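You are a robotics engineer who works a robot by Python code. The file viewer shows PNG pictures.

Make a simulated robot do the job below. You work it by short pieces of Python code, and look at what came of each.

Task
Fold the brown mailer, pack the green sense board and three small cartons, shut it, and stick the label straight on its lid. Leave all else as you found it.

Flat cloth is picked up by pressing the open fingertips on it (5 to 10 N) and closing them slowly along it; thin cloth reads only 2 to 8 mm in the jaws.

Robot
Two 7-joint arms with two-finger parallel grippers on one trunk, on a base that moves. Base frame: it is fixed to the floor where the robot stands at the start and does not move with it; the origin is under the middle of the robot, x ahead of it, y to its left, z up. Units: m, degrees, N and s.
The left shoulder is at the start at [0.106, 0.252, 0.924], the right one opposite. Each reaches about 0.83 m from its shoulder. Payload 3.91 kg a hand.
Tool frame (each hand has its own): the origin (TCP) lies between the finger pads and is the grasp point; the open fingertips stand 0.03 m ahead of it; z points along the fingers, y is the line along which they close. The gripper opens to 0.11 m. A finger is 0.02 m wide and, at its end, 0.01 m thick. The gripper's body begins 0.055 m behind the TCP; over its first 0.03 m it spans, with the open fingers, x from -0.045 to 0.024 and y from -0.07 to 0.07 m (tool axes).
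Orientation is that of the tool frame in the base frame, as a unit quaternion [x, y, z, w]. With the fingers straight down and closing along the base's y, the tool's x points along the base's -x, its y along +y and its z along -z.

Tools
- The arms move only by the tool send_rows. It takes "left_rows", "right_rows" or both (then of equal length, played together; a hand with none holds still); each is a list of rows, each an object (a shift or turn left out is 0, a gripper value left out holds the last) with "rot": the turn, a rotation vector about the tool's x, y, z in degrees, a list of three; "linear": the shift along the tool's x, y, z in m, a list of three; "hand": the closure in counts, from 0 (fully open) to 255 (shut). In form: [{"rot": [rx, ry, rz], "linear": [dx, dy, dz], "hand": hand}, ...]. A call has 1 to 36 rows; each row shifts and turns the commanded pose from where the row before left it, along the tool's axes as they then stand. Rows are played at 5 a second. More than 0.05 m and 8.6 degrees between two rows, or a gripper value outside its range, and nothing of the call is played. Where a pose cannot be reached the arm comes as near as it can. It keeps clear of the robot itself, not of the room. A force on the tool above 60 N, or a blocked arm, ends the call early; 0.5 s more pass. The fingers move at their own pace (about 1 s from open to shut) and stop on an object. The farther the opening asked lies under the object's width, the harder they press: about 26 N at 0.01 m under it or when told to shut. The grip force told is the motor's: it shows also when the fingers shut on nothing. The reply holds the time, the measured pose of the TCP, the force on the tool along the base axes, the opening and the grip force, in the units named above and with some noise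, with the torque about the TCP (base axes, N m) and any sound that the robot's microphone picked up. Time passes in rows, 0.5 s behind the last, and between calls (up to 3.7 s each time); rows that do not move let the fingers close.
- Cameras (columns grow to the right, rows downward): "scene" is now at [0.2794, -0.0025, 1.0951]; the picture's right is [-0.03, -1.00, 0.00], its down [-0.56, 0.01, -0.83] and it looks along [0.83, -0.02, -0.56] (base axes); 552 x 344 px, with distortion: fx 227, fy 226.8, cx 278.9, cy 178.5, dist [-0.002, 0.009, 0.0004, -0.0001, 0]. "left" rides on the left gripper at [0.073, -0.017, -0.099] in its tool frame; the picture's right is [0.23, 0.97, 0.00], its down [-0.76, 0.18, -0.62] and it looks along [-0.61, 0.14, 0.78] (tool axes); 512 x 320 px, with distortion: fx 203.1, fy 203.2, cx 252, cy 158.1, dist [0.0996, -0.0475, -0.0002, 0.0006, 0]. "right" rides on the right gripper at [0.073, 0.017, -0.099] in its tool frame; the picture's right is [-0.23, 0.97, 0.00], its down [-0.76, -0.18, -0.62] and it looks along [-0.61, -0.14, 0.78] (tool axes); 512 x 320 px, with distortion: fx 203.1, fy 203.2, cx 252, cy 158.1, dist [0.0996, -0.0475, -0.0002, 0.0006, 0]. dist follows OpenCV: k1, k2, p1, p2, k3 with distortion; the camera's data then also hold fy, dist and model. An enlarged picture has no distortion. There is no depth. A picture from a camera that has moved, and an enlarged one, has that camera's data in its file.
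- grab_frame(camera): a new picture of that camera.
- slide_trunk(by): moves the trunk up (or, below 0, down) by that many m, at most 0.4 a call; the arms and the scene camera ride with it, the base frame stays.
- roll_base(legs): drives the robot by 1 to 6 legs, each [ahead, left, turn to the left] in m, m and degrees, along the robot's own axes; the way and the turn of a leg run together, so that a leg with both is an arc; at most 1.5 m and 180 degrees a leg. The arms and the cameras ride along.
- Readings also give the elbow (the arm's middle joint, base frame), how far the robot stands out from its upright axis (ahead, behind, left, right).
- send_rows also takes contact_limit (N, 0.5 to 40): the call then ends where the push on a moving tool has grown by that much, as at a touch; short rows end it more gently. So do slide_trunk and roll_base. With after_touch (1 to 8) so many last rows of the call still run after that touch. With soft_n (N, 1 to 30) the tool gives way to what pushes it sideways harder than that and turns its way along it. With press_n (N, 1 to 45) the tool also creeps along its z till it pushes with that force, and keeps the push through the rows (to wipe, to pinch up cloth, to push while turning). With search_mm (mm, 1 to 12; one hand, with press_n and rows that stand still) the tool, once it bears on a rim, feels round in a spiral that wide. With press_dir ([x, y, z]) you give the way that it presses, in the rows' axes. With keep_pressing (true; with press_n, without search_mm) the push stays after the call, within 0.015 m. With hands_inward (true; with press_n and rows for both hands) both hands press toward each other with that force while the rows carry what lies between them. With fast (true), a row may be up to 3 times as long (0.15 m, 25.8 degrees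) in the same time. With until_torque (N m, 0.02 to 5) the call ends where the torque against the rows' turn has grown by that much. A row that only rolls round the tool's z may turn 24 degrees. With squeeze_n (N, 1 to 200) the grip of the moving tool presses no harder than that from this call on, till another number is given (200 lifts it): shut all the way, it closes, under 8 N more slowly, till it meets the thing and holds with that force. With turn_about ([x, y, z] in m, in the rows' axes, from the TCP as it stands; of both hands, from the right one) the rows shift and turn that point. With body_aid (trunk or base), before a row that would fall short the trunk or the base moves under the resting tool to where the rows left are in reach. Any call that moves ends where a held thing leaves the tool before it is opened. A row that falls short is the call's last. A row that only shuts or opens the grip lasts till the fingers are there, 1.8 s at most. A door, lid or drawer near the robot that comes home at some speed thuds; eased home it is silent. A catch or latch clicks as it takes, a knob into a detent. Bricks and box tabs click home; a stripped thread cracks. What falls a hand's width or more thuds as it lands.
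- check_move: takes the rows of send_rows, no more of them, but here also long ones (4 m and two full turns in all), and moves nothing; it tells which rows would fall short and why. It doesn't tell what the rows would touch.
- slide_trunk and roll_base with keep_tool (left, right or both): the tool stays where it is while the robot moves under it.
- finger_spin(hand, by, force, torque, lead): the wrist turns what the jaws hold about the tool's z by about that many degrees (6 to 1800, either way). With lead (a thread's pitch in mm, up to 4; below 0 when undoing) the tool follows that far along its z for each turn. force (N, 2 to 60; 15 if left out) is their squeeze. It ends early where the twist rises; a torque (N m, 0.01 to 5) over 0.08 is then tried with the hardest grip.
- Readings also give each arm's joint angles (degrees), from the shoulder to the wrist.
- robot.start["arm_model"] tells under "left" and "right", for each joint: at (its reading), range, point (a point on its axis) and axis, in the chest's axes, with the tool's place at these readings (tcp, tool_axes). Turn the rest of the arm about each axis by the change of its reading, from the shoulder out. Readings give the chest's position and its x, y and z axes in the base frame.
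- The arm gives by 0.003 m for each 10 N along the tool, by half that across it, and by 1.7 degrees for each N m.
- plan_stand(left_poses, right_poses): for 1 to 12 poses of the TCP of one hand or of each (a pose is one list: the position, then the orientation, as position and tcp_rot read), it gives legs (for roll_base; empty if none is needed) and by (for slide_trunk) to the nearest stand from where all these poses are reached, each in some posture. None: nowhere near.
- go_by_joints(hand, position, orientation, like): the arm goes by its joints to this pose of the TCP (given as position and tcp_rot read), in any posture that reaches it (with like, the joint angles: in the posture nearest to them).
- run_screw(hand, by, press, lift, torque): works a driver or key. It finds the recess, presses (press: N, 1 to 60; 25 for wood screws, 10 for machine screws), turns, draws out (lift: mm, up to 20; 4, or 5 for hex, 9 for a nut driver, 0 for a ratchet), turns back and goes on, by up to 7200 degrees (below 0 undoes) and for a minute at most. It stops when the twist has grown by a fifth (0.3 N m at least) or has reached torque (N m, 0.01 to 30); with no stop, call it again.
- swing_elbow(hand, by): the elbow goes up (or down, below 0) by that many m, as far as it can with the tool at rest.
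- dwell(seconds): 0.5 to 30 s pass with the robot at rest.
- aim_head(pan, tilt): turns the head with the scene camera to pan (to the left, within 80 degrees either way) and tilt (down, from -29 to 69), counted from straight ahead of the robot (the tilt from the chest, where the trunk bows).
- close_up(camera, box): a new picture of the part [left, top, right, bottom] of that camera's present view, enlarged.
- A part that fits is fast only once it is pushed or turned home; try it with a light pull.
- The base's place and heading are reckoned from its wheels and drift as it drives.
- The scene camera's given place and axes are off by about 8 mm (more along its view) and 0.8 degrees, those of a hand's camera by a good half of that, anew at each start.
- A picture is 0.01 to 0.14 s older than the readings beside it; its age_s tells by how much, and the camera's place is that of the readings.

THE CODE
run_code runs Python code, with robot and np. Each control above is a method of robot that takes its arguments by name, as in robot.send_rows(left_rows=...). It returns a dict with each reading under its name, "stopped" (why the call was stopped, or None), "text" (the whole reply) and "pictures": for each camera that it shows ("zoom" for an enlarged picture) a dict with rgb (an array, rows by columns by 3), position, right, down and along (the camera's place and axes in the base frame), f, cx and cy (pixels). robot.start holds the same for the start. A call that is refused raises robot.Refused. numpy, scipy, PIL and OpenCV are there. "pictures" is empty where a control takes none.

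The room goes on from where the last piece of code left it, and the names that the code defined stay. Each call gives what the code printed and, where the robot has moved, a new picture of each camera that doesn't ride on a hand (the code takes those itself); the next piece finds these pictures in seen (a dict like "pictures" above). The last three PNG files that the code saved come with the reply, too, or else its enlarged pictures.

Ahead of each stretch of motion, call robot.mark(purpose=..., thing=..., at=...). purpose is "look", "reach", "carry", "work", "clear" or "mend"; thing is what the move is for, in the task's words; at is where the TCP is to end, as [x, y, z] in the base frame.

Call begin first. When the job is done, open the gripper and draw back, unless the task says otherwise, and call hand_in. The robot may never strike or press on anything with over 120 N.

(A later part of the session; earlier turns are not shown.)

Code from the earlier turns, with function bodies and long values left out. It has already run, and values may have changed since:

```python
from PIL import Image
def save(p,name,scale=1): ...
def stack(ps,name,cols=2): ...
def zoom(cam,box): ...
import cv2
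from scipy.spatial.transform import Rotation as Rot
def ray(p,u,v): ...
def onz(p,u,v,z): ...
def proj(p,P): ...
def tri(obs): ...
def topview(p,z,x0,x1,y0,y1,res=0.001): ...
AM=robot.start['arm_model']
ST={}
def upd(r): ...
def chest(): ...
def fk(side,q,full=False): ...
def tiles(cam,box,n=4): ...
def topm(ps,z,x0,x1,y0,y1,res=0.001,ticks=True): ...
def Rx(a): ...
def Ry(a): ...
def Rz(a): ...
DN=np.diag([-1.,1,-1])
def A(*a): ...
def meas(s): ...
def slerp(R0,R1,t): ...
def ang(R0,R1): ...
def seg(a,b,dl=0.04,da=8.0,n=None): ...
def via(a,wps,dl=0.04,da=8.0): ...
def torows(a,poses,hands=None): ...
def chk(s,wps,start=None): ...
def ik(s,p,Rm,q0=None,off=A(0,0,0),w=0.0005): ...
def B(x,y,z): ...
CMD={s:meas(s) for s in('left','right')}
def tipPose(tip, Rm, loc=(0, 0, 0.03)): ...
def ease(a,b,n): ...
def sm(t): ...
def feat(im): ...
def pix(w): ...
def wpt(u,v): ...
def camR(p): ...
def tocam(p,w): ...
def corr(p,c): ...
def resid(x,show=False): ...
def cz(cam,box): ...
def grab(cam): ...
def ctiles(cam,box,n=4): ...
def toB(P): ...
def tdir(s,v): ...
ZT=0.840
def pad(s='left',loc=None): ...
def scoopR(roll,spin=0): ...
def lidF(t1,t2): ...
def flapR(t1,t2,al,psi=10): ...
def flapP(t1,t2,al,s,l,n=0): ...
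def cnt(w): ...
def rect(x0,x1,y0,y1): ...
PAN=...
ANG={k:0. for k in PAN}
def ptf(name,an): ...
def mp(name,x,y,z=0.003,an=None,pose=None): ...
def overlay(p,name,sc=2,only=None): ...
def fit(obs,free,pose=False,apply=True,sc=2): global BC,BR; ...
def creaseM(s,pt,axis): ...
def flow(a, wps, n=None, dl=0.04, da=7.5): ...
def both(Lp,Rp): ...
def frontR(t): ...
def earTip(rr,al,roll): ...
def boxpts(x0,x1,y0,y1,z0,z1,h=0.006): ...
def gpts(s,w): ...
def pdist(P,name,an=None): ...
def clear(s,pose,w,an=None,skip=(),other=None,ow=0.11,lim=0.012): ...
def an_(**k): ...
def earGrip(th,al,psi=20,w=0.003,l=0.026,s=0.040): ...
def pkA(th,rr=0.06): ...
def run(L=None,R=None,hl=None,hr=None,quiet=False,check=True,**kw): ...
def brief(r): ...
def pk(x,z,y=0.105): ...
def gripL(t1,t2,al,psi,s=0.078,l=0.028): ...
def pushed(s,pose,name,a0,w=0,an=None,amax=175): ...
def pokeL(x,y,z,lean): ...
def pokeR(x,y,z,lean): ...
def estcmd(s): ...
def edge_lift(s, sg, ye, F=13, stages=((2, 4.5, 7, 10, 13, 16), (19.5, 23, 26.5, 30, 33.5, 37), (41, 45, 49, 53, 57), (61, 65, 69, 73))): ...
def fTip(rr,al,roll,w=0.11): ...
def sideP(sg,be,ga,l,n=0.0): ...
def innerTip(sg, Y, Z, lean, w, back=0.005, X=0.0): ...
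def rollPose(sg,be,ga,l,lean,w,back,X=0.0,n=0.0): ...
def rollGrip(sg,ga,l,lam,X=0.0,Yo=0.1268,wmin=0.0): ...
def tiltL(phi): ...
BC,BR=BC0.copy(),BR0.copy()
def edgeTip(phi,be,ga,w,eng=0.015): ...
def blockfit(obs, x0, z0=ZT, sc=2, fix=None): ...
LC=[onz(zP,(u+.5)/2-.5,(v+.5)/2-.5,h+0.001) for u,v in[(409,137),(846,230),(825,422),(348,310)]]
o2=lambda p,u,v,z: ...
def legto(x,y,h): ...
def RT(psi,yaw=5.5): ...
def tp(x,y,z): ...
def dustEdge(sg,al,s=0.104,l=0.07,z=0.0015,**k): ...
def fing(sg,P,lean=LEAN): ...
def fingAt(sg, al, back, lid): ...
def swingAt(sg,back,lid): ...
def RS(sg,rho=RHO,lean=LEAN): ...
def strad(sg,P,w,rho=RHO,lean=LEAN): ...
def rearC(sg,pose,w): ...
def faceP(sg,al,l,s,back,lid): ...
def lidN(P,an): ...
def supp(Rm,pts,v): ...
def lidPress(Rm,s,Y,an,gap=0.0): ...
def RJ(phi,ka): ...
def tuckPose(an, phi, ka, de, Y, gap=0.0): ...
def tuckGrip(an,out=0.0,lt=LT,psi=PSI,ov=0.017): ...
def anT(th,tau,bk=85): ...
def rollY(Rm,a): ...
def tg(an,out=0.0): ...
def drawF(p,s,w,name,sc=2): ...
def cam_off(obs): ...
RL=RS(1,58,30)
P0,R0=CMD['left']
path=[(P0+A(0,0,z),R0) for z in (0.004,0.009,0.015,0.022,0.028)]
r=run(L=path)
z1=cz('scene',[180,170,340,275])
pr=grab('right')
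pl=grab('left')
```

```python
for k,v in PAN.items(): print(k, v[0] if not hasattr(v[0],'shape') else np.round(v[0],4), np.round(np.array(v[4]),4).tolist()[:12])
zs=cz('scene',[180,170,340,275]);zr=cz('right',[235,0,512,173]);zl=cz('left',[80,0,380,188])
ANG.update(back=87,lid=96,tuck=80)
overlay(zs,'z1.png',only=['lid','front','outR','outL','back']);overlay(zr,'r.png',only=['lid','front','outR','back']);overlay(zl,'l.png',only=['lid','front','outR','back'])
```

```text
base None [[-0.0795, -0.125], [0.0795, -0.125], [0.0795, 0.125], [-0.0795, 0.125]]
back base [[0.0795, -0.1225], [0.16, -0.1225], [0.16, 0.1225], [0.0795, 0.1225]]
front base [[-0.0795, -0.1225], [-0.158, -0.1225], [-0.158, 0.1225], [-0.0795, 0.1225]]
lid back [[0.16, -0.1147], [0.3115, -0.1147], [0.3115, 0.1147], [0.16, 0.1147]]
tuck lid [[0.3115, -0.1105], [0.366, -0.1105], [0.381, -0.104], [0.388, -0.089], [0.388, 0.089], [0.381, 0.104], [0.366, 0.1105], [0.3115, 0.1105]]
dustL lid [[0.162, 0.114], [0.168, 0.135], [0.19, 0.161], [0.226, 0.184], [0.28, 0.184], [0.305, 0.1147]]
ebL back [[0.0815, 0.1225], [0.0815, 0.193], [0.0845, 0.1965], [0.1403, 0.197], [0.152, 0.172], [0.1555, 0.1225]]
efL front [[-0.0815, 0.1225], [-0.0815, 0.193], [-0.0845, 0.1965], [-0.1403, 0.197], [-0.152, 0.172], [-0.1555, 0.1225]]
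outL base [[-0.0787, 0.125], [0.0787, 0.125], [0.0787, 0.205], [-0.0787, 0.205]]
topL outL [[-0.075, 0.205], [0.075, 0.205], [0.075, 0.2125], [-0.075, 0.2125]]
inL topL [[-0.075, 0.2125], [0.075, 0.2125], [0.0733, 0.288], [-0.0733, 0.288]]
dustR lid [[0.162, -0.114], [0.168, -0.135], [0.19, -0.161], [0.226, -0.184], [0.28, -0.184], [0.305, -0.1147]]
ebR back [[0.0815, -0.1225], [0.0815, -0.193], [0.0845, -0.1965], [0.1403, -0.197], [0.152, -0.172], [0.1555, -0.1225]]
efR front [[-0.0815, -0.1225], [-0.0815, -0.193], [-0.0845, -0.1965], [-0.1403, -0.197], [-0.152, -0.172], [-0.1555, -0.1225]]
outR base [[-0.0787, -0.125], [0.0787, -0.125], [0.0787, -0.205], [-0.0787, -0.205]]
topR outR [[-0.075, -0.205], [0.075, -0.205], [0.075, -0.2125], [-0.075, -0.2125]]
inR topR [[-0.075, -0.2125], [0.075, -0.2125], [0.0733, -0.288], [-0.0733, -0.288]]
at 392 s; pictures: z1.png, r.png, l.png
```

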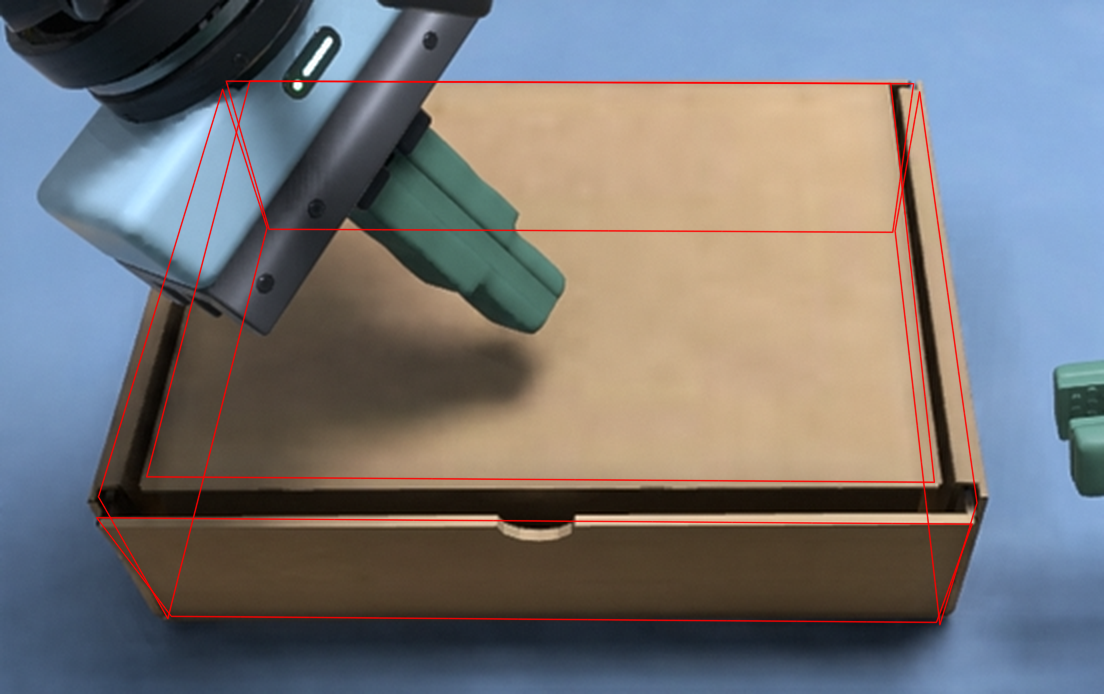

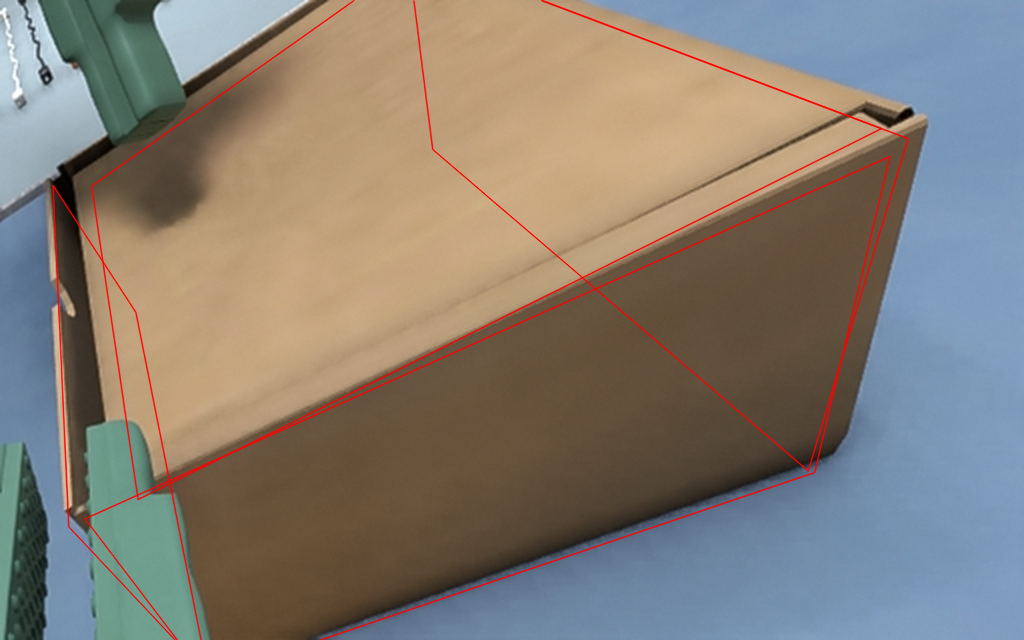

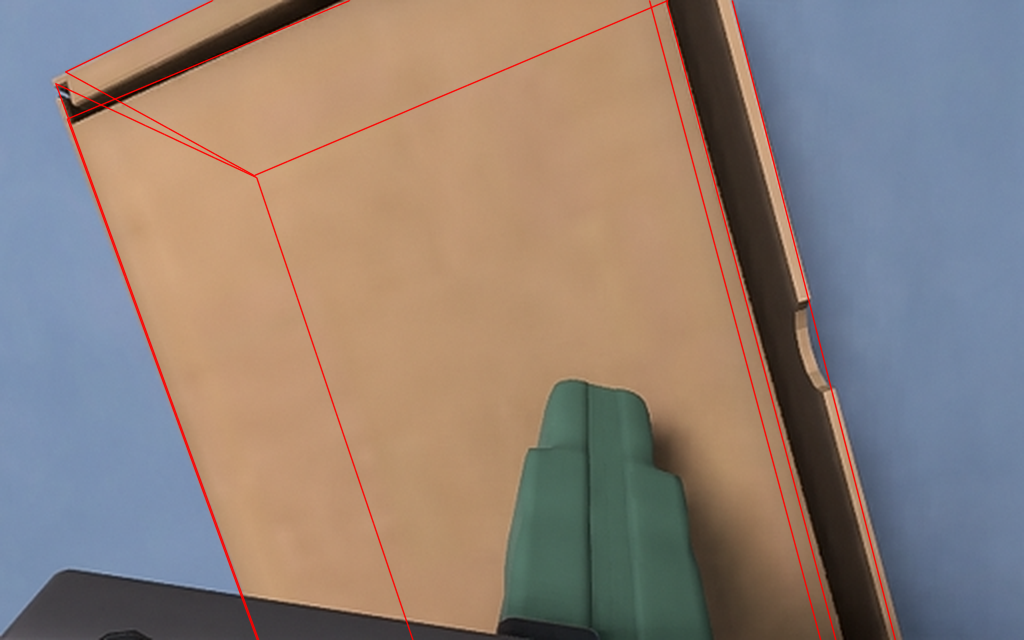

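```python
H=cv2.getPerspectiveTransform(np.float32([[754,298],[1043,295],[997,474],[714,479]]),np.float32([[0.1265,0.081],[-0.1265,0.081],[-0.1265,-0.081],[0.1265,-0.081]]))
print(cv2.perspectiveTransform(np.float32([[[872,324],[958,322],[926,451],[841,452]]]),H).round(4))
print(AM['right']['range'],AM['left']['range'])
print(LC)
def RH(az,pitch,up=1):
    z=A(np.cos(np.radians(az))*np.cos(np.radians(pitch)),np.sin(np.radians(az))*np.cos(np.radians(pitch)),-np.sin(np.radians(pitch)))
    x=up*A(-np.sin(np.radians(az)),np.cos(np.radians(az)),0)
    return np.column_stack([x,np.cross(z,x),z])
lab=A(0.670,-0.2385,0.9133)
rng=np.random.default_rng(0)
for off in [A(-0.15,0,0),A(-0.2,0,0),A(-0.2,-0.1,0),A(-0.25,-0.05,0)]:
  for up in (1,-1):
    q=ST['right_joint angles']
    Rm=RH(31.5,5,up);p=tipPose(lab+0.015*Rm[:,2],Rm)
    q1,e,a,el=ik('right',p[0],p[1],q0=q,off=off)
    Rm=RH(2.7,25,up);p=tipPose(B(-0.04,-0.019,0.09),Rm)
    q2,e2,a2,el2=ik('right',p[0],p[1],q0=q1,off=off)
    print(off,up,np.round(q1).astype(int),round(e,4),round(a,1),el.round(2),'|',np.round(q2).astype(int),round(e2,4),round(a2,1),el2.round(2))
```

```text
[[[ 0.0183  0.0569]
  [-0.0572  0.0578]
  [-0.0571 -0.0586]
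  [ 0.0189 -0.0582]]]
[[-66.0, 170.0], [-23.0, 147.0], [-147.0, 147.0], [2.0, 144.0], [-164.0, 164.0], [-115.0, 115.0], [-172.0, 172.0]] [[-66.0, 170.0], [-23.0, 147.0], [-147.0, 147.0], [2.0, 144.0], [-164.0, 164.0], [-115.0, 115.0], [-172.0, 172.0]]
[array([ 0.7866, -0.2121,  0.9133]), array([ 0.689 , -0.2711,  0.9133]), array([ 0.649 , -0.2062,  0.9133]), array([ 0.7469, -0.1471,  0.9133])]
[-0.15  0.    0.  ] 1 [  74   85  -81   88 -141  -38  -52] 0.0 0.0 [ 0.24 -0.33  1.1 ] | [ 111    8 -105  105 -164   90   15] 0.0 0.0 [ 0.52 -0.02  1.1 ]
[-0.15  0.    0.  ] -1 [ 60  84 -65  88  36  37 -50] 0.0 0.0 [ 0.24 -0.33  1.1 ] | [ 72   4 -66 105 -15 -90 -27] 0.0 0.0 [ 0.44 -0.    0.92]
[-0.2  0.   0. ] 1 [  34   52    2   79  -49   42 -172] 0.0 0.0 [ 0.2  -0.27  0.94] | [  39  -23   -9   99 -164   41 -117] 0.0356 29.9 [0.24 0.13 0.85]
[-0.2  0.   0. ] -1 [ 61  75 -58  79  20  35 -36] 0.0 0.0 [ 0.22 -0.32  1.06] | [ 76   4 -64  95 -11 -83 -27] 0.0 0.0 [0.4  0.   0.93]
[-0.2 -0.1  0. ] 1 [  83   76  -87   95 -124  -25  -70] 0.0 0.0 [ 0.24 -0.42  1.08] | [ 106   -9  -99   76 -164   80    6] 0.0 0.0 [ 0.46 -0.02  1.08]
[-0.2 -0.1  0. ] -1 [ 48  71 -42  95  21  17 -44] 0.0 0.0 [ 0.21 -0.41  1.03] | [ 73 -16 -59  76 -23 -78 -30] 0.0 0.0 [0.38 0.01 0.94]
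[-0.25 -0.05  0.  ] 1 [  46   51  -13   77  -47   34 -172] 0.0 0.0 [ 0.19 -0.31  0.95] | [  52  -23  -10   81 -164   35 -112] 0.0346 31.9 [0.25 0.08 0.88]
[-0.25 -0.05  0.  ] -1 [ 67  67 -57  77  10  27 -30] 0.0 0.0 [ 0.2  -0.35  1.03] | [ 83  -6 -66  75 -10 -74 -24] 0.0 0.0 [0.37 0.01 0.97]
at 392 s; pictures: none, as the robot has not moved
```

```python
def P7(p): return [float(v) for v in np.r_[p[0],Rot.from_matrix(p[1]).as_quat()]]
Rm=RH(31.5,5,-1);pk=tipPose(lab+0.015*Rm[:,2],Rm);pk0=(pk[0]-Rm[:,2]*0.05,Rm)
lay=[tipPose(B(-0.04,-0.019,z),RH(2.7,pt,-1)) for pt,z in((10,0.14),(25,0.09),(35,0.09))]
RW=BR@Rz(-35)@Ry(-28)@DN
print(RW.round(2))
lw=[tipPose(B(x,y,0.08),RW) for x,y in((0.06,-0.045),(0.06,0.01),(-0.06,-0.045))]
print(robot.plan_stand(left_poses=[P7(p) for p in lw],right_poses=[P7(p) for p in [pk0,pk]+lay])['text'][:600])
for off in [A(-0.17,0.0,0),A(-0.17,0.05,0),A(-0.2,0.05,0),A(-0.2,0.1,0),A(-0.25,0.05,0)]:
    q=[61,75,-58,79,20,35,-36];o=[]
    for p in [pk0,pk]+lay:
        q,e,a,el=ik('right',p[0],p[1],q0=q,off=off);o.append((np.round(q).astype(int).tolist(),round(e,3),el.round(2).tolist()))
    print(off);[print('  ',x) for x in o]
    q=None
    for p in lw:
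        q,e,a,el=ik('left',p[0],p[1],q0=q,off=off);print('   L',np.round(q).astype(int).tolist(),round(e,3),el.round(2))
```

```text
[[-0.75  0.53  0.4 ]
 [ 0.47  0.85 -0.25]
 [-0.47  0.   -0.88]]
legs: []
by: 0.0
[-0.17  0.    0.  ]
   ([54, 88, -62, 87, 37, 42, -49], np.float64(0.0), [0.2, -0.34, 1.11])
   ([60, 81, -62, 85, 30, 36, -45], np.float64(0.0), [0.23, -0.33, 1.08])
   ([64, 1, -58, 104, -34, -78, -34], np.float64(0.0), [0.39, 0.02, 0.89])
   ([63, -2, -54, 101, -22, -83, -39], np.float64(0.0), [0.39, 0.03, 0.89])
   ([66, -5, -50, 99, -13, -91, -44], np.float64(0.0), [0.4, 0.05, 0.9])
   L [116, 12, -95, 63, -98, 59, -158] 0.0 [0.5  0.54 1.14]
   L [116, 21, -95, 70, -97, 59, -160] 0.0 [0.49 0.59 1.14]
   L [118, 23, -96, 98, -110, 64, -132] 0.0 [0.49 0.6  1.14]
[-0.17  0.05  0.  ]
   ([54, 86, -61, 76, 30, 50, -40], np.float64(0.0), [0.21, -0.29, 1.1])
   ([60, 79, -61, 74, 23, 44, -36], np.float64(0.0), [0.23, -0.28, 1.08])
   ([62, 8, -56, 111, -30, -77, -35], np.float64(0.0), [0.38, 0.02, 0.88])
   ([62, 6, -52, 108, -18, -83, -40], np.float64(0.0), [0.38, 0.03, 0.88])
   ([65, 3, -48, 106, -8, -92, -44], np.float64(0.0), [0.4, 0.05, 0.89])
   L [116, 4, -95, 56, -98, 59, -157] 0.0 [0.51 0.54 1.14]
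   L [117, 13, -95, 65, -98, 59, -158] 0.0 [0.5  0.6  1.14]
   L [118, 15, -97, 92, -110, 64, -129] 0.0 [0.5  0.61 1.15]
[-0.2   0.05  0.  ]
   ([58, 81, -59, 70, 22, 49, -34], np.float64(0.0), [0.2, -0.28, 1.08])
   ([65, 74, -60, 67, 15, 44, -30], np.float64(0.0), [0.23, -0.27, 1.06])
   ([67, 9, -57, 106, -27, -75, -31], np.float64(0.0), [0.37, 0.02, 0.9])
   ([68, 7, -54, 102, -14, -80, -36], np.float64(0.0), [0.37, 0.03, 0.9])
   ([71, 5, -50, 100, -4, -88, -41], np.float64(0.0), [0.39, 0.04, 0.92])
   L [115, -2, -92, 40, -95, 60, -168] 0.0 [0.47 0.51 1.13]
   L [115, 8, -93, 52, -96, 59, -166] 0.0 [0.48 0.57 1.13]
   L [117, 13, -95, 84, -108, 64, -136] 0.0 [0.47 0.6  1.14]
[-0.2  0.1  0. ]
   ([63, 76, -60, 54, 14, 59, -27], np.float64(0.0), [0.22, -0.22, 1.06])
   ([69, 70, -62, 52, 9, 55, -24], np.float64(0.0), [0.24, -0.21, 1.05])
   ([68, 18, -56, 111, -22, -74, -30], np.float64(0.0), [0.37, 0.02, 0.91])
   ([68, 16, -54, 108, -8, -80, -34], np.float64(0.0), [0.37, 0.02, 0.91])
   ([72, 14, -51, 106, 3, -87, -39], np.float64(0.0), [0.39, 0.04, 0.92])
   L [115, -14, -95, 25, -90, 58, -172] 0.002 [0.46 0.49 1.13]
   L [116, -1, -97, 43, -91, 58, -167] 0.0 [0.47 0.57 1.14]
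   L [120, 4, -100, 77, -104, 61, -134] 0.0 [0.48 0.59 1.16]
[-0.25  0.05  0.  ]
   ([69, 72, -62, 58, 11, 49, -25], np.float64(0.0), [0.19, -0.26, 1.05])
   ([75, 65, -64, 53, 6, 47, -23], np.float64(0.0), [0.22, -0.24, 1.04])
   ([76, 10, -61, 95, -22, -70, -25], np.float64(0.0), [0.35, 0.01, 0.94])
   ([76, 8, -58, 91, -8, -74, -31], np.float64(0.0), [0.36, 0.02, 0.94])
   ([80, 6, -55, 89, 3, -81, -37], np.float64(0.0), [0.37, 0.03, 0.95])
   L [115, -7, -98, 28, -90, 53, -172] 0.019 [0.42 0.48 1.13]
   L [116, 1, -98, 37, -90, 54, -172] 0.013 [0.43 0.53 1.13]
   L [120, 8, -101, 70, -98, 57, -146] 0.0 [0.43 0.57 1.16]
at 392 s; pictures: scene
```

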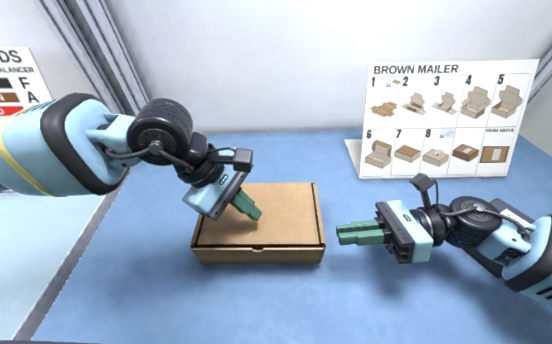

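```python
robot.mark(purpose='reach',thing='label',at=[float(v) for v in pk0[0]])
r=upd(robot.roll_base(legs=[legto(0.10,0.275,-0.2)],keep_tool='left'));brief(r)
r=upd(robot.aim_head(pan=-20,tilt=38));print(ST['robot x, y, heading'])
for s in CMD: CMD[s]=meas(s)
ps=grab('scene');save(ps,'s.png',2)
print(ps['position'],proj(ps,np.array(LC)))
```

```text
t=396.4 
 l B=[-0.0338  0.0156  0.1342] F=[0.1, -0.4, 0.5] T=[0.01, 0.01, 0.02] w=0.0000 g=20 q=[110, 23, -80, 71, -78, 72, -74] 
 r B=[-0.2481 -0.1418  0.1107] F=[0.8, -0.5, 0.0] T=[0.03, -0.02, 0.01] w=0.0112 g=0 q=[72, 59, -66, 113, -31, 44, -73]
 >> stops so far: 1, the hardest at 81 N
[0.1007, 0.2723, 0.1]
[0.2835 0.2431 1.3223] [[358.0249 156.0114]
 [393.7044 168.8407]
 [385.211  181.3633]
 [347.7514 166.6186]]
at 398 s; pictures: scene, s.png
```

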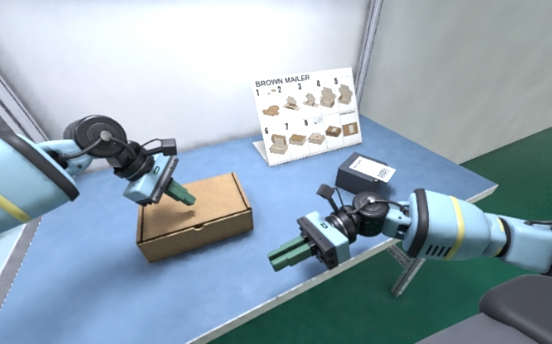

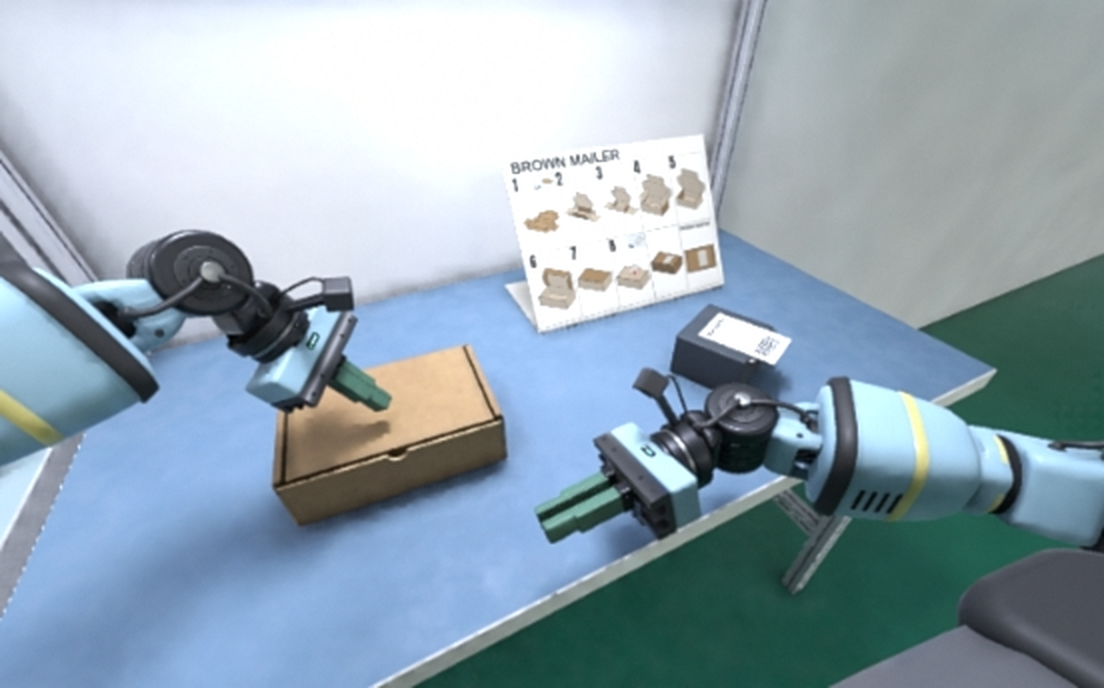

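```python
zp=cz('scene',[322,142,414,199]);save(zp,'z1.png',2)
zb=cz('scene',[120,165,280,265]);overlay(zb,'z2.png',only=['lid','front','outR','outL'])
print((proj(zp,np.array(LC))+.5)*2-.5)
```

```text
[[432.7569 172.907 ]
 [860.9005 326.9657]
 [758.9804 477.4636]
 [309.3603 300.4219]]
at 398 s; pictures: z1.png, z2.png
```

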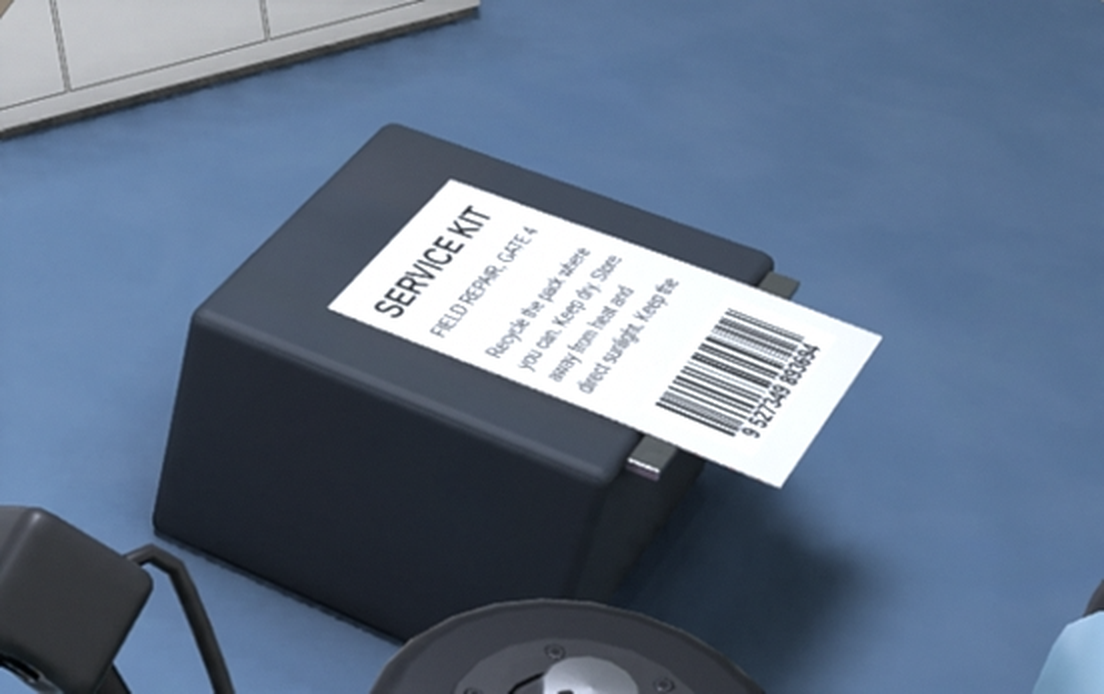

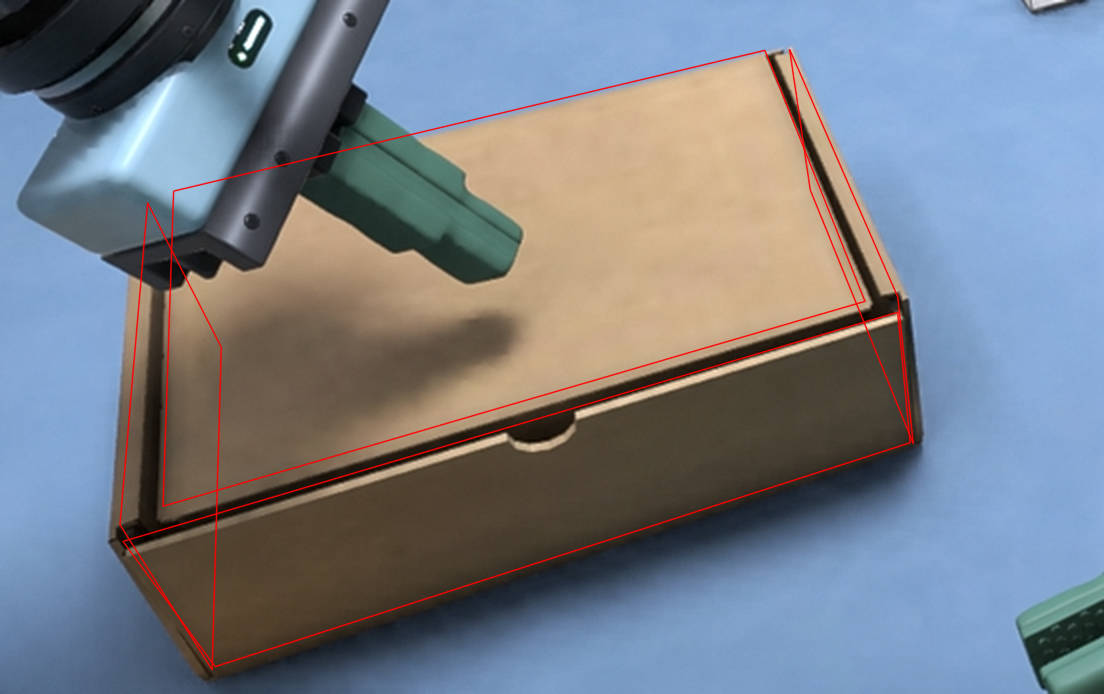

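```python
uv=[(450,179),(883,335),(780,488),(328,308)]
L2=np.array([o2(zp,u,v,0.9133) for u,v in uv]);print(L2,np.array(LC))
print([round(np.linalg.norm(L2[i]-L2[(i+1)%4]),4) for i in range(4)])
d=(L2[0]+L2[3]-L2[1]-L2[2]);print(np.degrees(np.arctan2(d[1],d[0])));d=(L2[3]+L2[2]-L2[0]-L2[1]);print(np.degrees(np.arctan2(d[1],d[0]))-90)
bar=[o2(zp,u,v,0.912) for u,v in[(658,470),(800,284),(626,457),(768,273)]];print(np.array(bar))
e=(L2[1]+L2[2])/2;u=A(np.cos(np.radians(31.3)),np.sin(np.radians(31.3)),0);print(e,[(b-e)@u for b in bar])
lab=e.copy()
Rm=RH(31.3,4,-1);pre=tipPose(lab-0.035*u+A(0,0,0.002),Rm)
a=CMD['right']
path=flow(a,[(a[0]+(pre[0]-a[0])*0.5+A(-0.02,0,0.025),slerp(a[1],Rm,0.5)),(pre[0]-u*0.03+A(0,0,0.005),slerp(a[1],Rm,0.95)),pre])
print(len(path),chk('right',path)['text'][:400])
q=None
for p in path:
    q,e_,a_,el=ik('right',p[0],p[1],q0=q);f,b=[p[0]+x@p[1].T for x in gpts('right',0.04)]
    print(p[0].round(3),np.round(q).astype(int),el.round(2),round(b[:,2].min()-ZT,3))
```

```text
[[ 0.7824 -0.2147  0.9133]
 [ 0.6843 -0.2738  0.9133]
 [ 0.6442 -0.2081  0.9133]
 [ 0.7424 -0.1497  0.9133]] [[ 0.7866 -0.2121  0.9133]
 [ 0.689  -0.2711  0.9133]
 [ 0.649  -0.2062  0.9133]
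 [ 0.7469 -0.1471  0.9133]]
[np.float64(0.1145), np.float64(0.077), np.float64(0.1144), np.float64(0.0763)]
30.913640953857435
31.50110462781069
[[ 0.6607 -0.1871  0.912 ]
 [ 0.7109 -0.2713  0.912 ]
 [ 0.6674 -0.1831  0.912 ]
 [ 0.7177 -0.2669  0.912 ]]
[ 0.6642 -0.241   0.9133] [np.float64(0.024958954467062252), np.float64(0.024082979521923703), np.float64(0.0327049059849262), np.float64(0.03222618174182674)]
15 every row is in reach
[0.507 0.128 0.954] [ 68  63 -63 113 -24  44 -74] [ 0.29 -0.26  1.02] 0.068
[0.511 0.101 0.956] [ 64  67 -61 113 -18  45 -76] [ 0.27 -0.28  1.03] 0.061
[0.515 0.072 0.957] [ 61  70 -58 112 -11  45 -78] [ 0.25 -0.28  1.04] 0.055
[0.519 0.044 0.958] [ 57  74 -57 111  -3  46 -80] [ 0.23 -0.29  1.05] 0.051
[0.524 0.014 0.959] [ 54  77 -56 110   4  48 -81] [ 0.22 -0.3   1.06] 0.046
[ 0.529 -0.016  0.959] [ 52  80 -55 108  10  49 -81] [ 0.21 -0.3   1.08] 0.043
[ 0.534 -0.047  0.959] [ 50  83 -55 106  17  51 -81] [ 0.2  -0.31  1.09] 0.041
[ 0.539 -0.081  0.959] [ 49  86 -56 104  22  53 -79] [ 0.19 -0.31  1.1 ] 0.04
[ 0.544 -0.122  0.955] [ 48  88 -57 100  26  56 -76] [ 0.19 -0.31  1.11] 0.037
[ 0.549 -0.168  0.95 ] [ 47  89 -57  94  29  59 -71] [ 0.18 -0.31  1.12] 0.034
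[ 0.555 -0.212  0.944] [ 47  89 -58  87  31  62 -65] [ 0.18 -0.31  1.12] 0.031
[ 0.562 -0.251  0.936] [ 47  88 -58  81  31  62 -58] [ 0.19 -0.31  1.12] 0.028
[ 0.57  -0.278  0.929] [ 47  87 -58  77  32  61 -52] [ 0.19 -0.31  1.11] 0.027
[ 0.582 -0.29   0.923] [ 48  87 -58  76  32  56 -47] [ 0.19 -0.31  1.11] 0.025
[ 0.609 -0.275  0.917] [ 50  85 -57  79  31  47 -43] [ 0.2  -0.31  1.1 ] 0.023
at 398 s; pictures: scene
```

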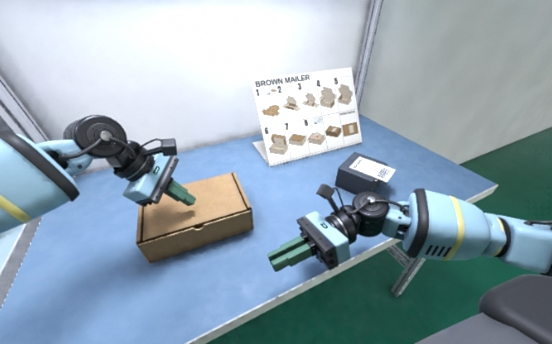

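```python
RHold=BR@Ry(-14)@Rx(-26)@Rz(58)@DN
lwait=tipPose(B(0.03,0.07,0.125),RHold)
Lp=flow(CMD['left'],[lwait],n=8)
print(both(Lp,path))
robot.mark(purpose='reach',thing='label',at=[float(v) for v in pre[0]])
r=run(L=Lp,R=path,hr=cnt(0.03))
pr=grab('right');save(pr,'r.png',2);zp=cz('scene',[322,142,450,222]);save(zp,'z1.png',2)
```

```text
every row is in reach
t=401.1 
 l B=[0.0229 0.0834 0.1529] F=[0.7, 0.2, 0.3] T=[0.01, 0.0, 0.01] w=0.0000 g=20 q=[113, 28, -80, 69, -85, 69, -83] 
 r B=[-0.1637 -0.577   0.0759] F=[0.7, -0.1, 0.2] T=[-0.02, 0.01, 0.01] w=0.0301 g=0 q=[43, 84, -48, 79, 29, 46, -41]
 >> stops so far: 1, the hardest at 81 N
at 401 s; pictures: scene, r.png, z1.png
```

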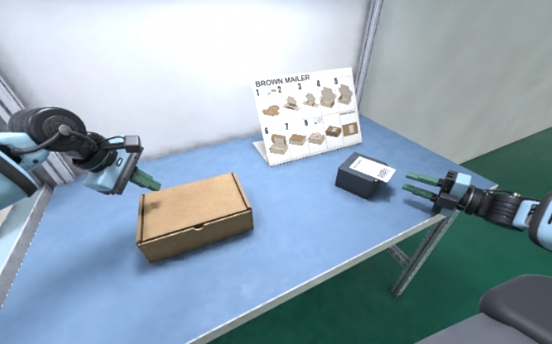

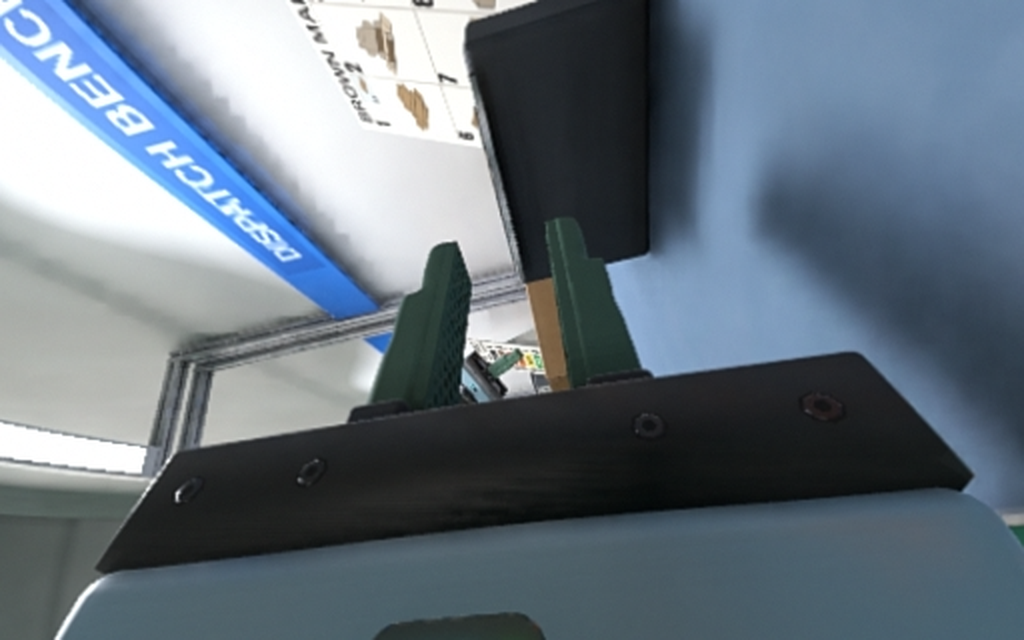

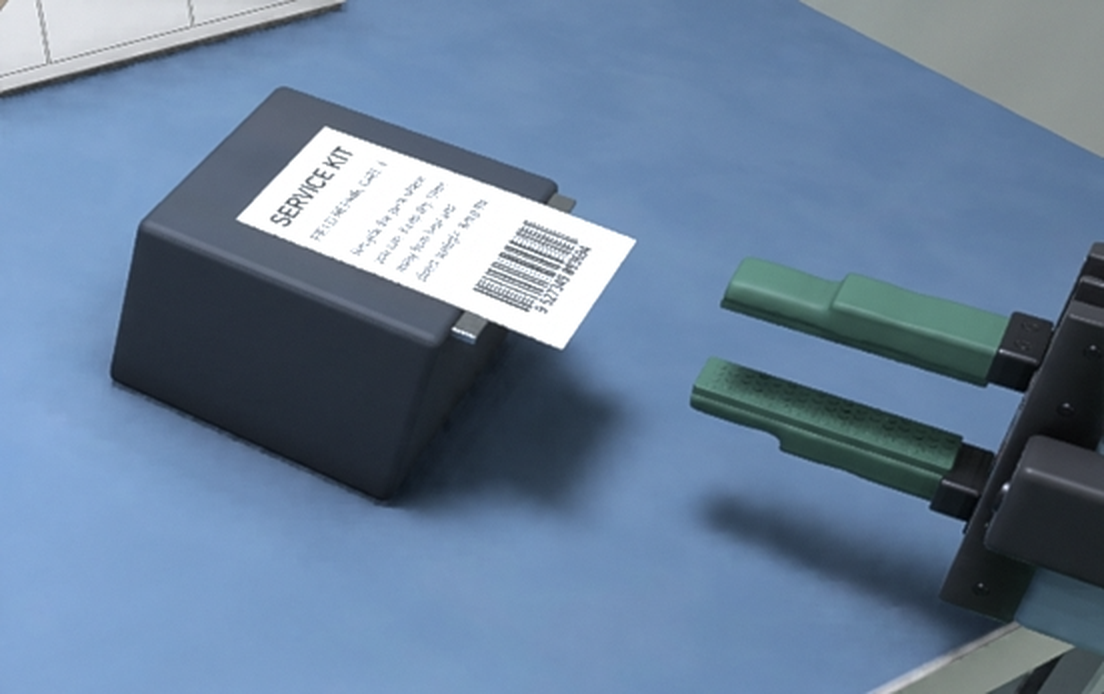

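```python
zr=cz('right',[170,0,370,150])
def marks(p,pts,name,sc=2,lines=True,col=(255,0,0)):
    im=np.ascontiguousarray(np.array(Image.fromarray(p['rgb'].astype('uint8')).resize((p['rgb'].shape[1]*sc,p['rgb'].shape[0]*sc),Image.LANCZOS)))
    uv=(proj(p,np.array(pts))+.5)*sc-.5
    for a in uv: cv2.circle(im,tuple(int(round(t*8)) for t in a),24,col,1,cv2.LINE_AA,3)
    Image.fromarray(im).save(name);return uv
zr2=dict(zr);zr2['rgb']=(255*(zr['rgb']/255.)**0.55)
print(marks(zr2,L2,'r.png'))
P,Rm=meas('right')
tips=[P+Rm@A(x,y,0.03) for x in(-0.01,0.01) for y in(-0.015,0.015)]
print(marks(zp,tips,'z1.png'),zr['position'])
```

```text
[[378.0724 145.9385]
 [389.6026 257.4693]
 [481.8641 621.3579]
 [443.1233 413.2912]]
[[715.2898 307.4543]
 [691.0745 381.0314]
 [732.9383 277.8565]
 [708.6983 350.8677]] [ 0.5655 -0.3911  0.9072]
at 401 s; pictures: r.png, z1.png
```

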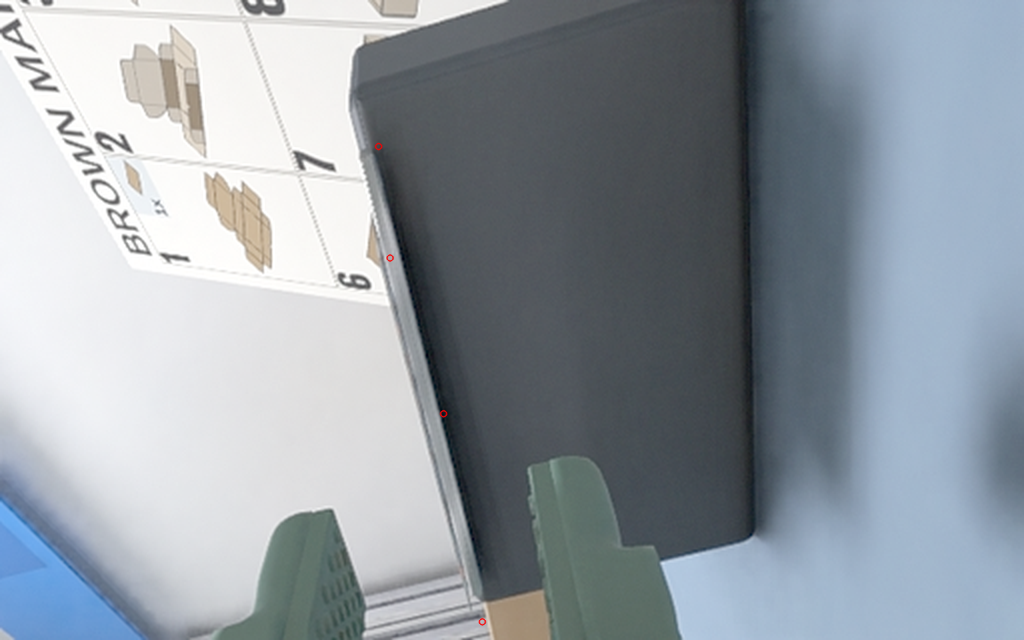

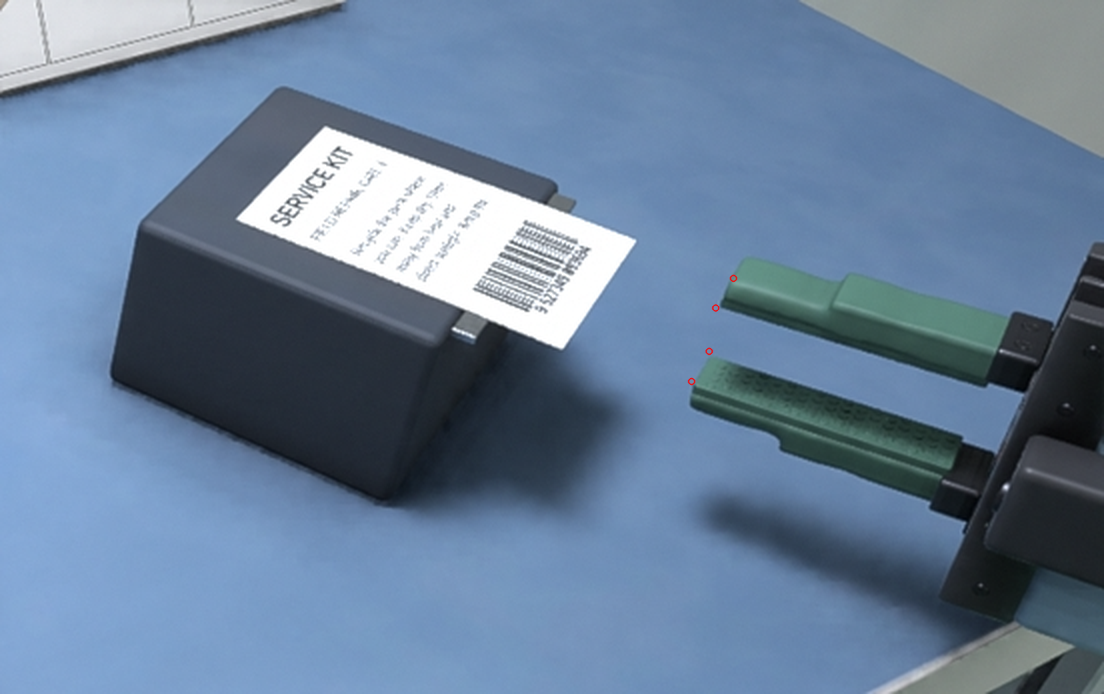

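```python
Rk=RH(31.2,2,-1);lab=A(0.6642,-0.241,0.9150)
pk=tipPose(lab+0.018*u,Rk)
pp=seg(CMD['right'],pk,n=4)
robot.mark(purpose='reach',thing='label',at=[float(v) for v in pk[0]])
r=run(R=pp,hr=[cnt(0.026),cnt(0.022),cnt(0.018),cnt(0.016)],contact_limit=8)
pr=cz('right',[170,20,370,170]);pr['rgb']=255*(pr['rgb']/255.)**0.6;save(pr,'r.png',2);zp=cz('scene',[322,142,450,222]);save(zp,'z1.png',2)
```

```text
t=403.8 
 l B=[0.0228 0.0833 0.1529] F=[0.0, 0.2, -0.1] T=[-0.03, -0.06, 0.01] w=0.0000 g=20 q=[112, 28, -81, 69, -85, 69, -83] 
 r B=[-0.1173 -0.5521  0.0751] F=[-0.2, 0.0, 0.1] T=[0.02, 0.0, 0.04] w=0.0162 g=0 q=[53, 76, -52, 76, 23, 42, -39]
 >> stops so far: 1, the hardest at 81 N
at 404 s; pictures: scene, r.png, z1.png
```

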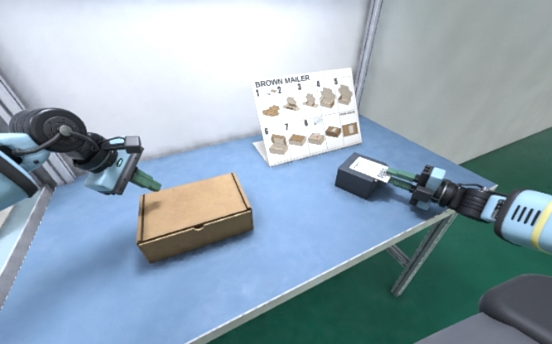

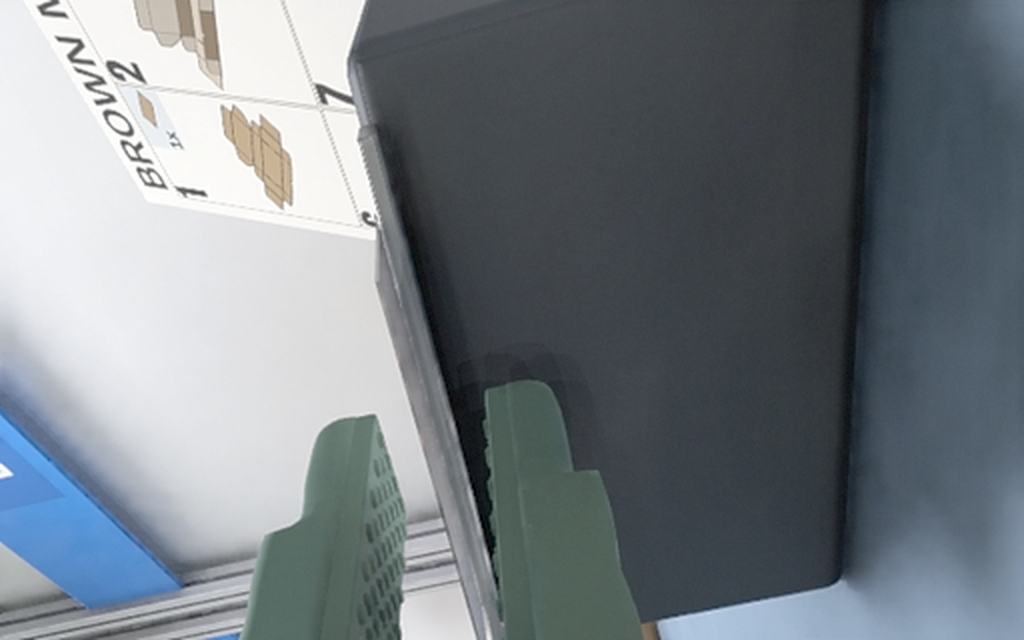

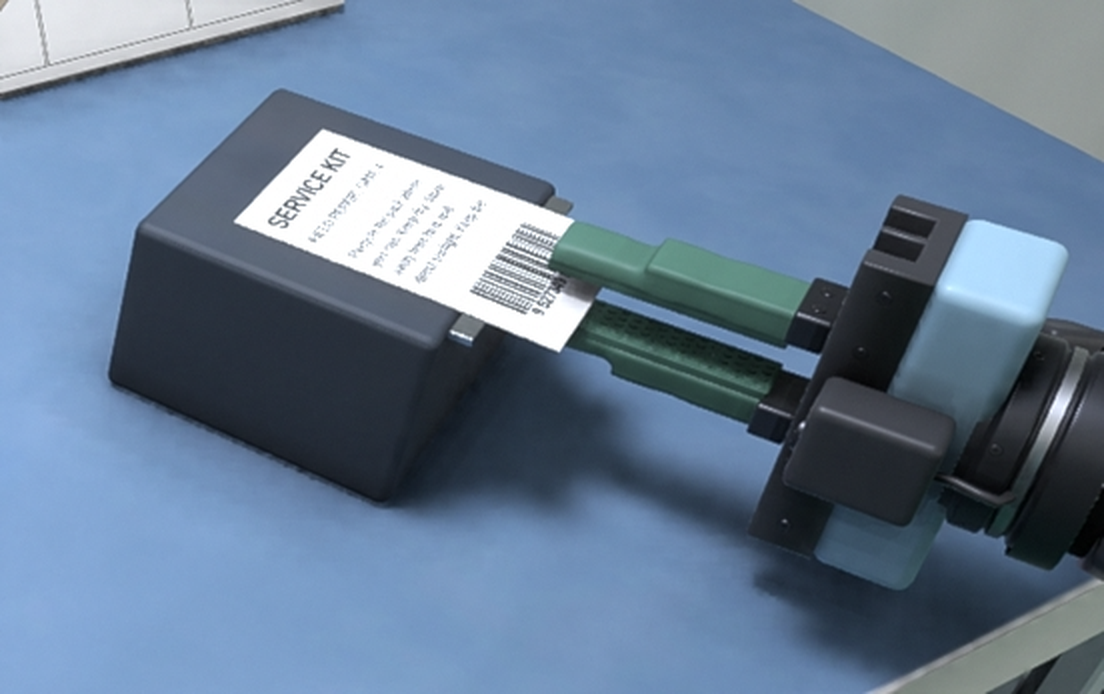

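```python
robot.mark(purpose='reach',thing='label',at=[float(v) for v in pk[0]])
r=run(R=[pk,pk,pk],hr=255)
up=[(pk[0]-u*a+A(0,0,b),Rk) for a,b in((0.002,0.003),(0.005,0.008),(0.009,0.016),(0.013,0.027),(0.016,0.04))]
robot.mark(purpose='carry',thing='label',at=[float(v) for v in up[-1][0]])
r=run(R=up,contact_limit=8)
pr=grab('right');pr['rgb']=255*(pr['rgb']/255.)**0.7;save(pr,'r.png',2);zp=cz('scene',[322,132,450,212]);save(zp,'z1.png',2)
```

```text
t=404.8 
 l B=[0.0225 0.0835 0.1529] F=[0.1, -0.4, 0.3] T=[0.01, -0.03, -0.01] w=0.0000 g=20 q=[112, 28, -81, 69, -85, 69, -83] 
 r B=[-0.1184 -0.552   0.0767] F=[0.4, 0.1, 3.7] T=[0.05, -0.19, -0.12] w=0.0004 g=25 q=[53, 76, -52, 76, 24, 42, -39]
 >> stops so far: 1, the hardest at 81 N
t=407.1 
 l B=[0.0228 0.0833 0.1529] F=[0.4, 0.3, 0.3] T=[-0.02, 0.01, -0.02] w=0.0000 g=19 q=[112, 28, -81, 69, -85, 69, -83] 
 r B=[-0.132  -0.561   0.1154] F=[0.3, -0.3, -0.2] T=[0.0, -0.02, -0.01] w=0.0004 g=25 q=[52, 83, -51, 81, 26, 41, -38]
 >> stops so far: 1, the hardest at 81 N
at 407 s; pictures: scene, r.png, z1.png
```

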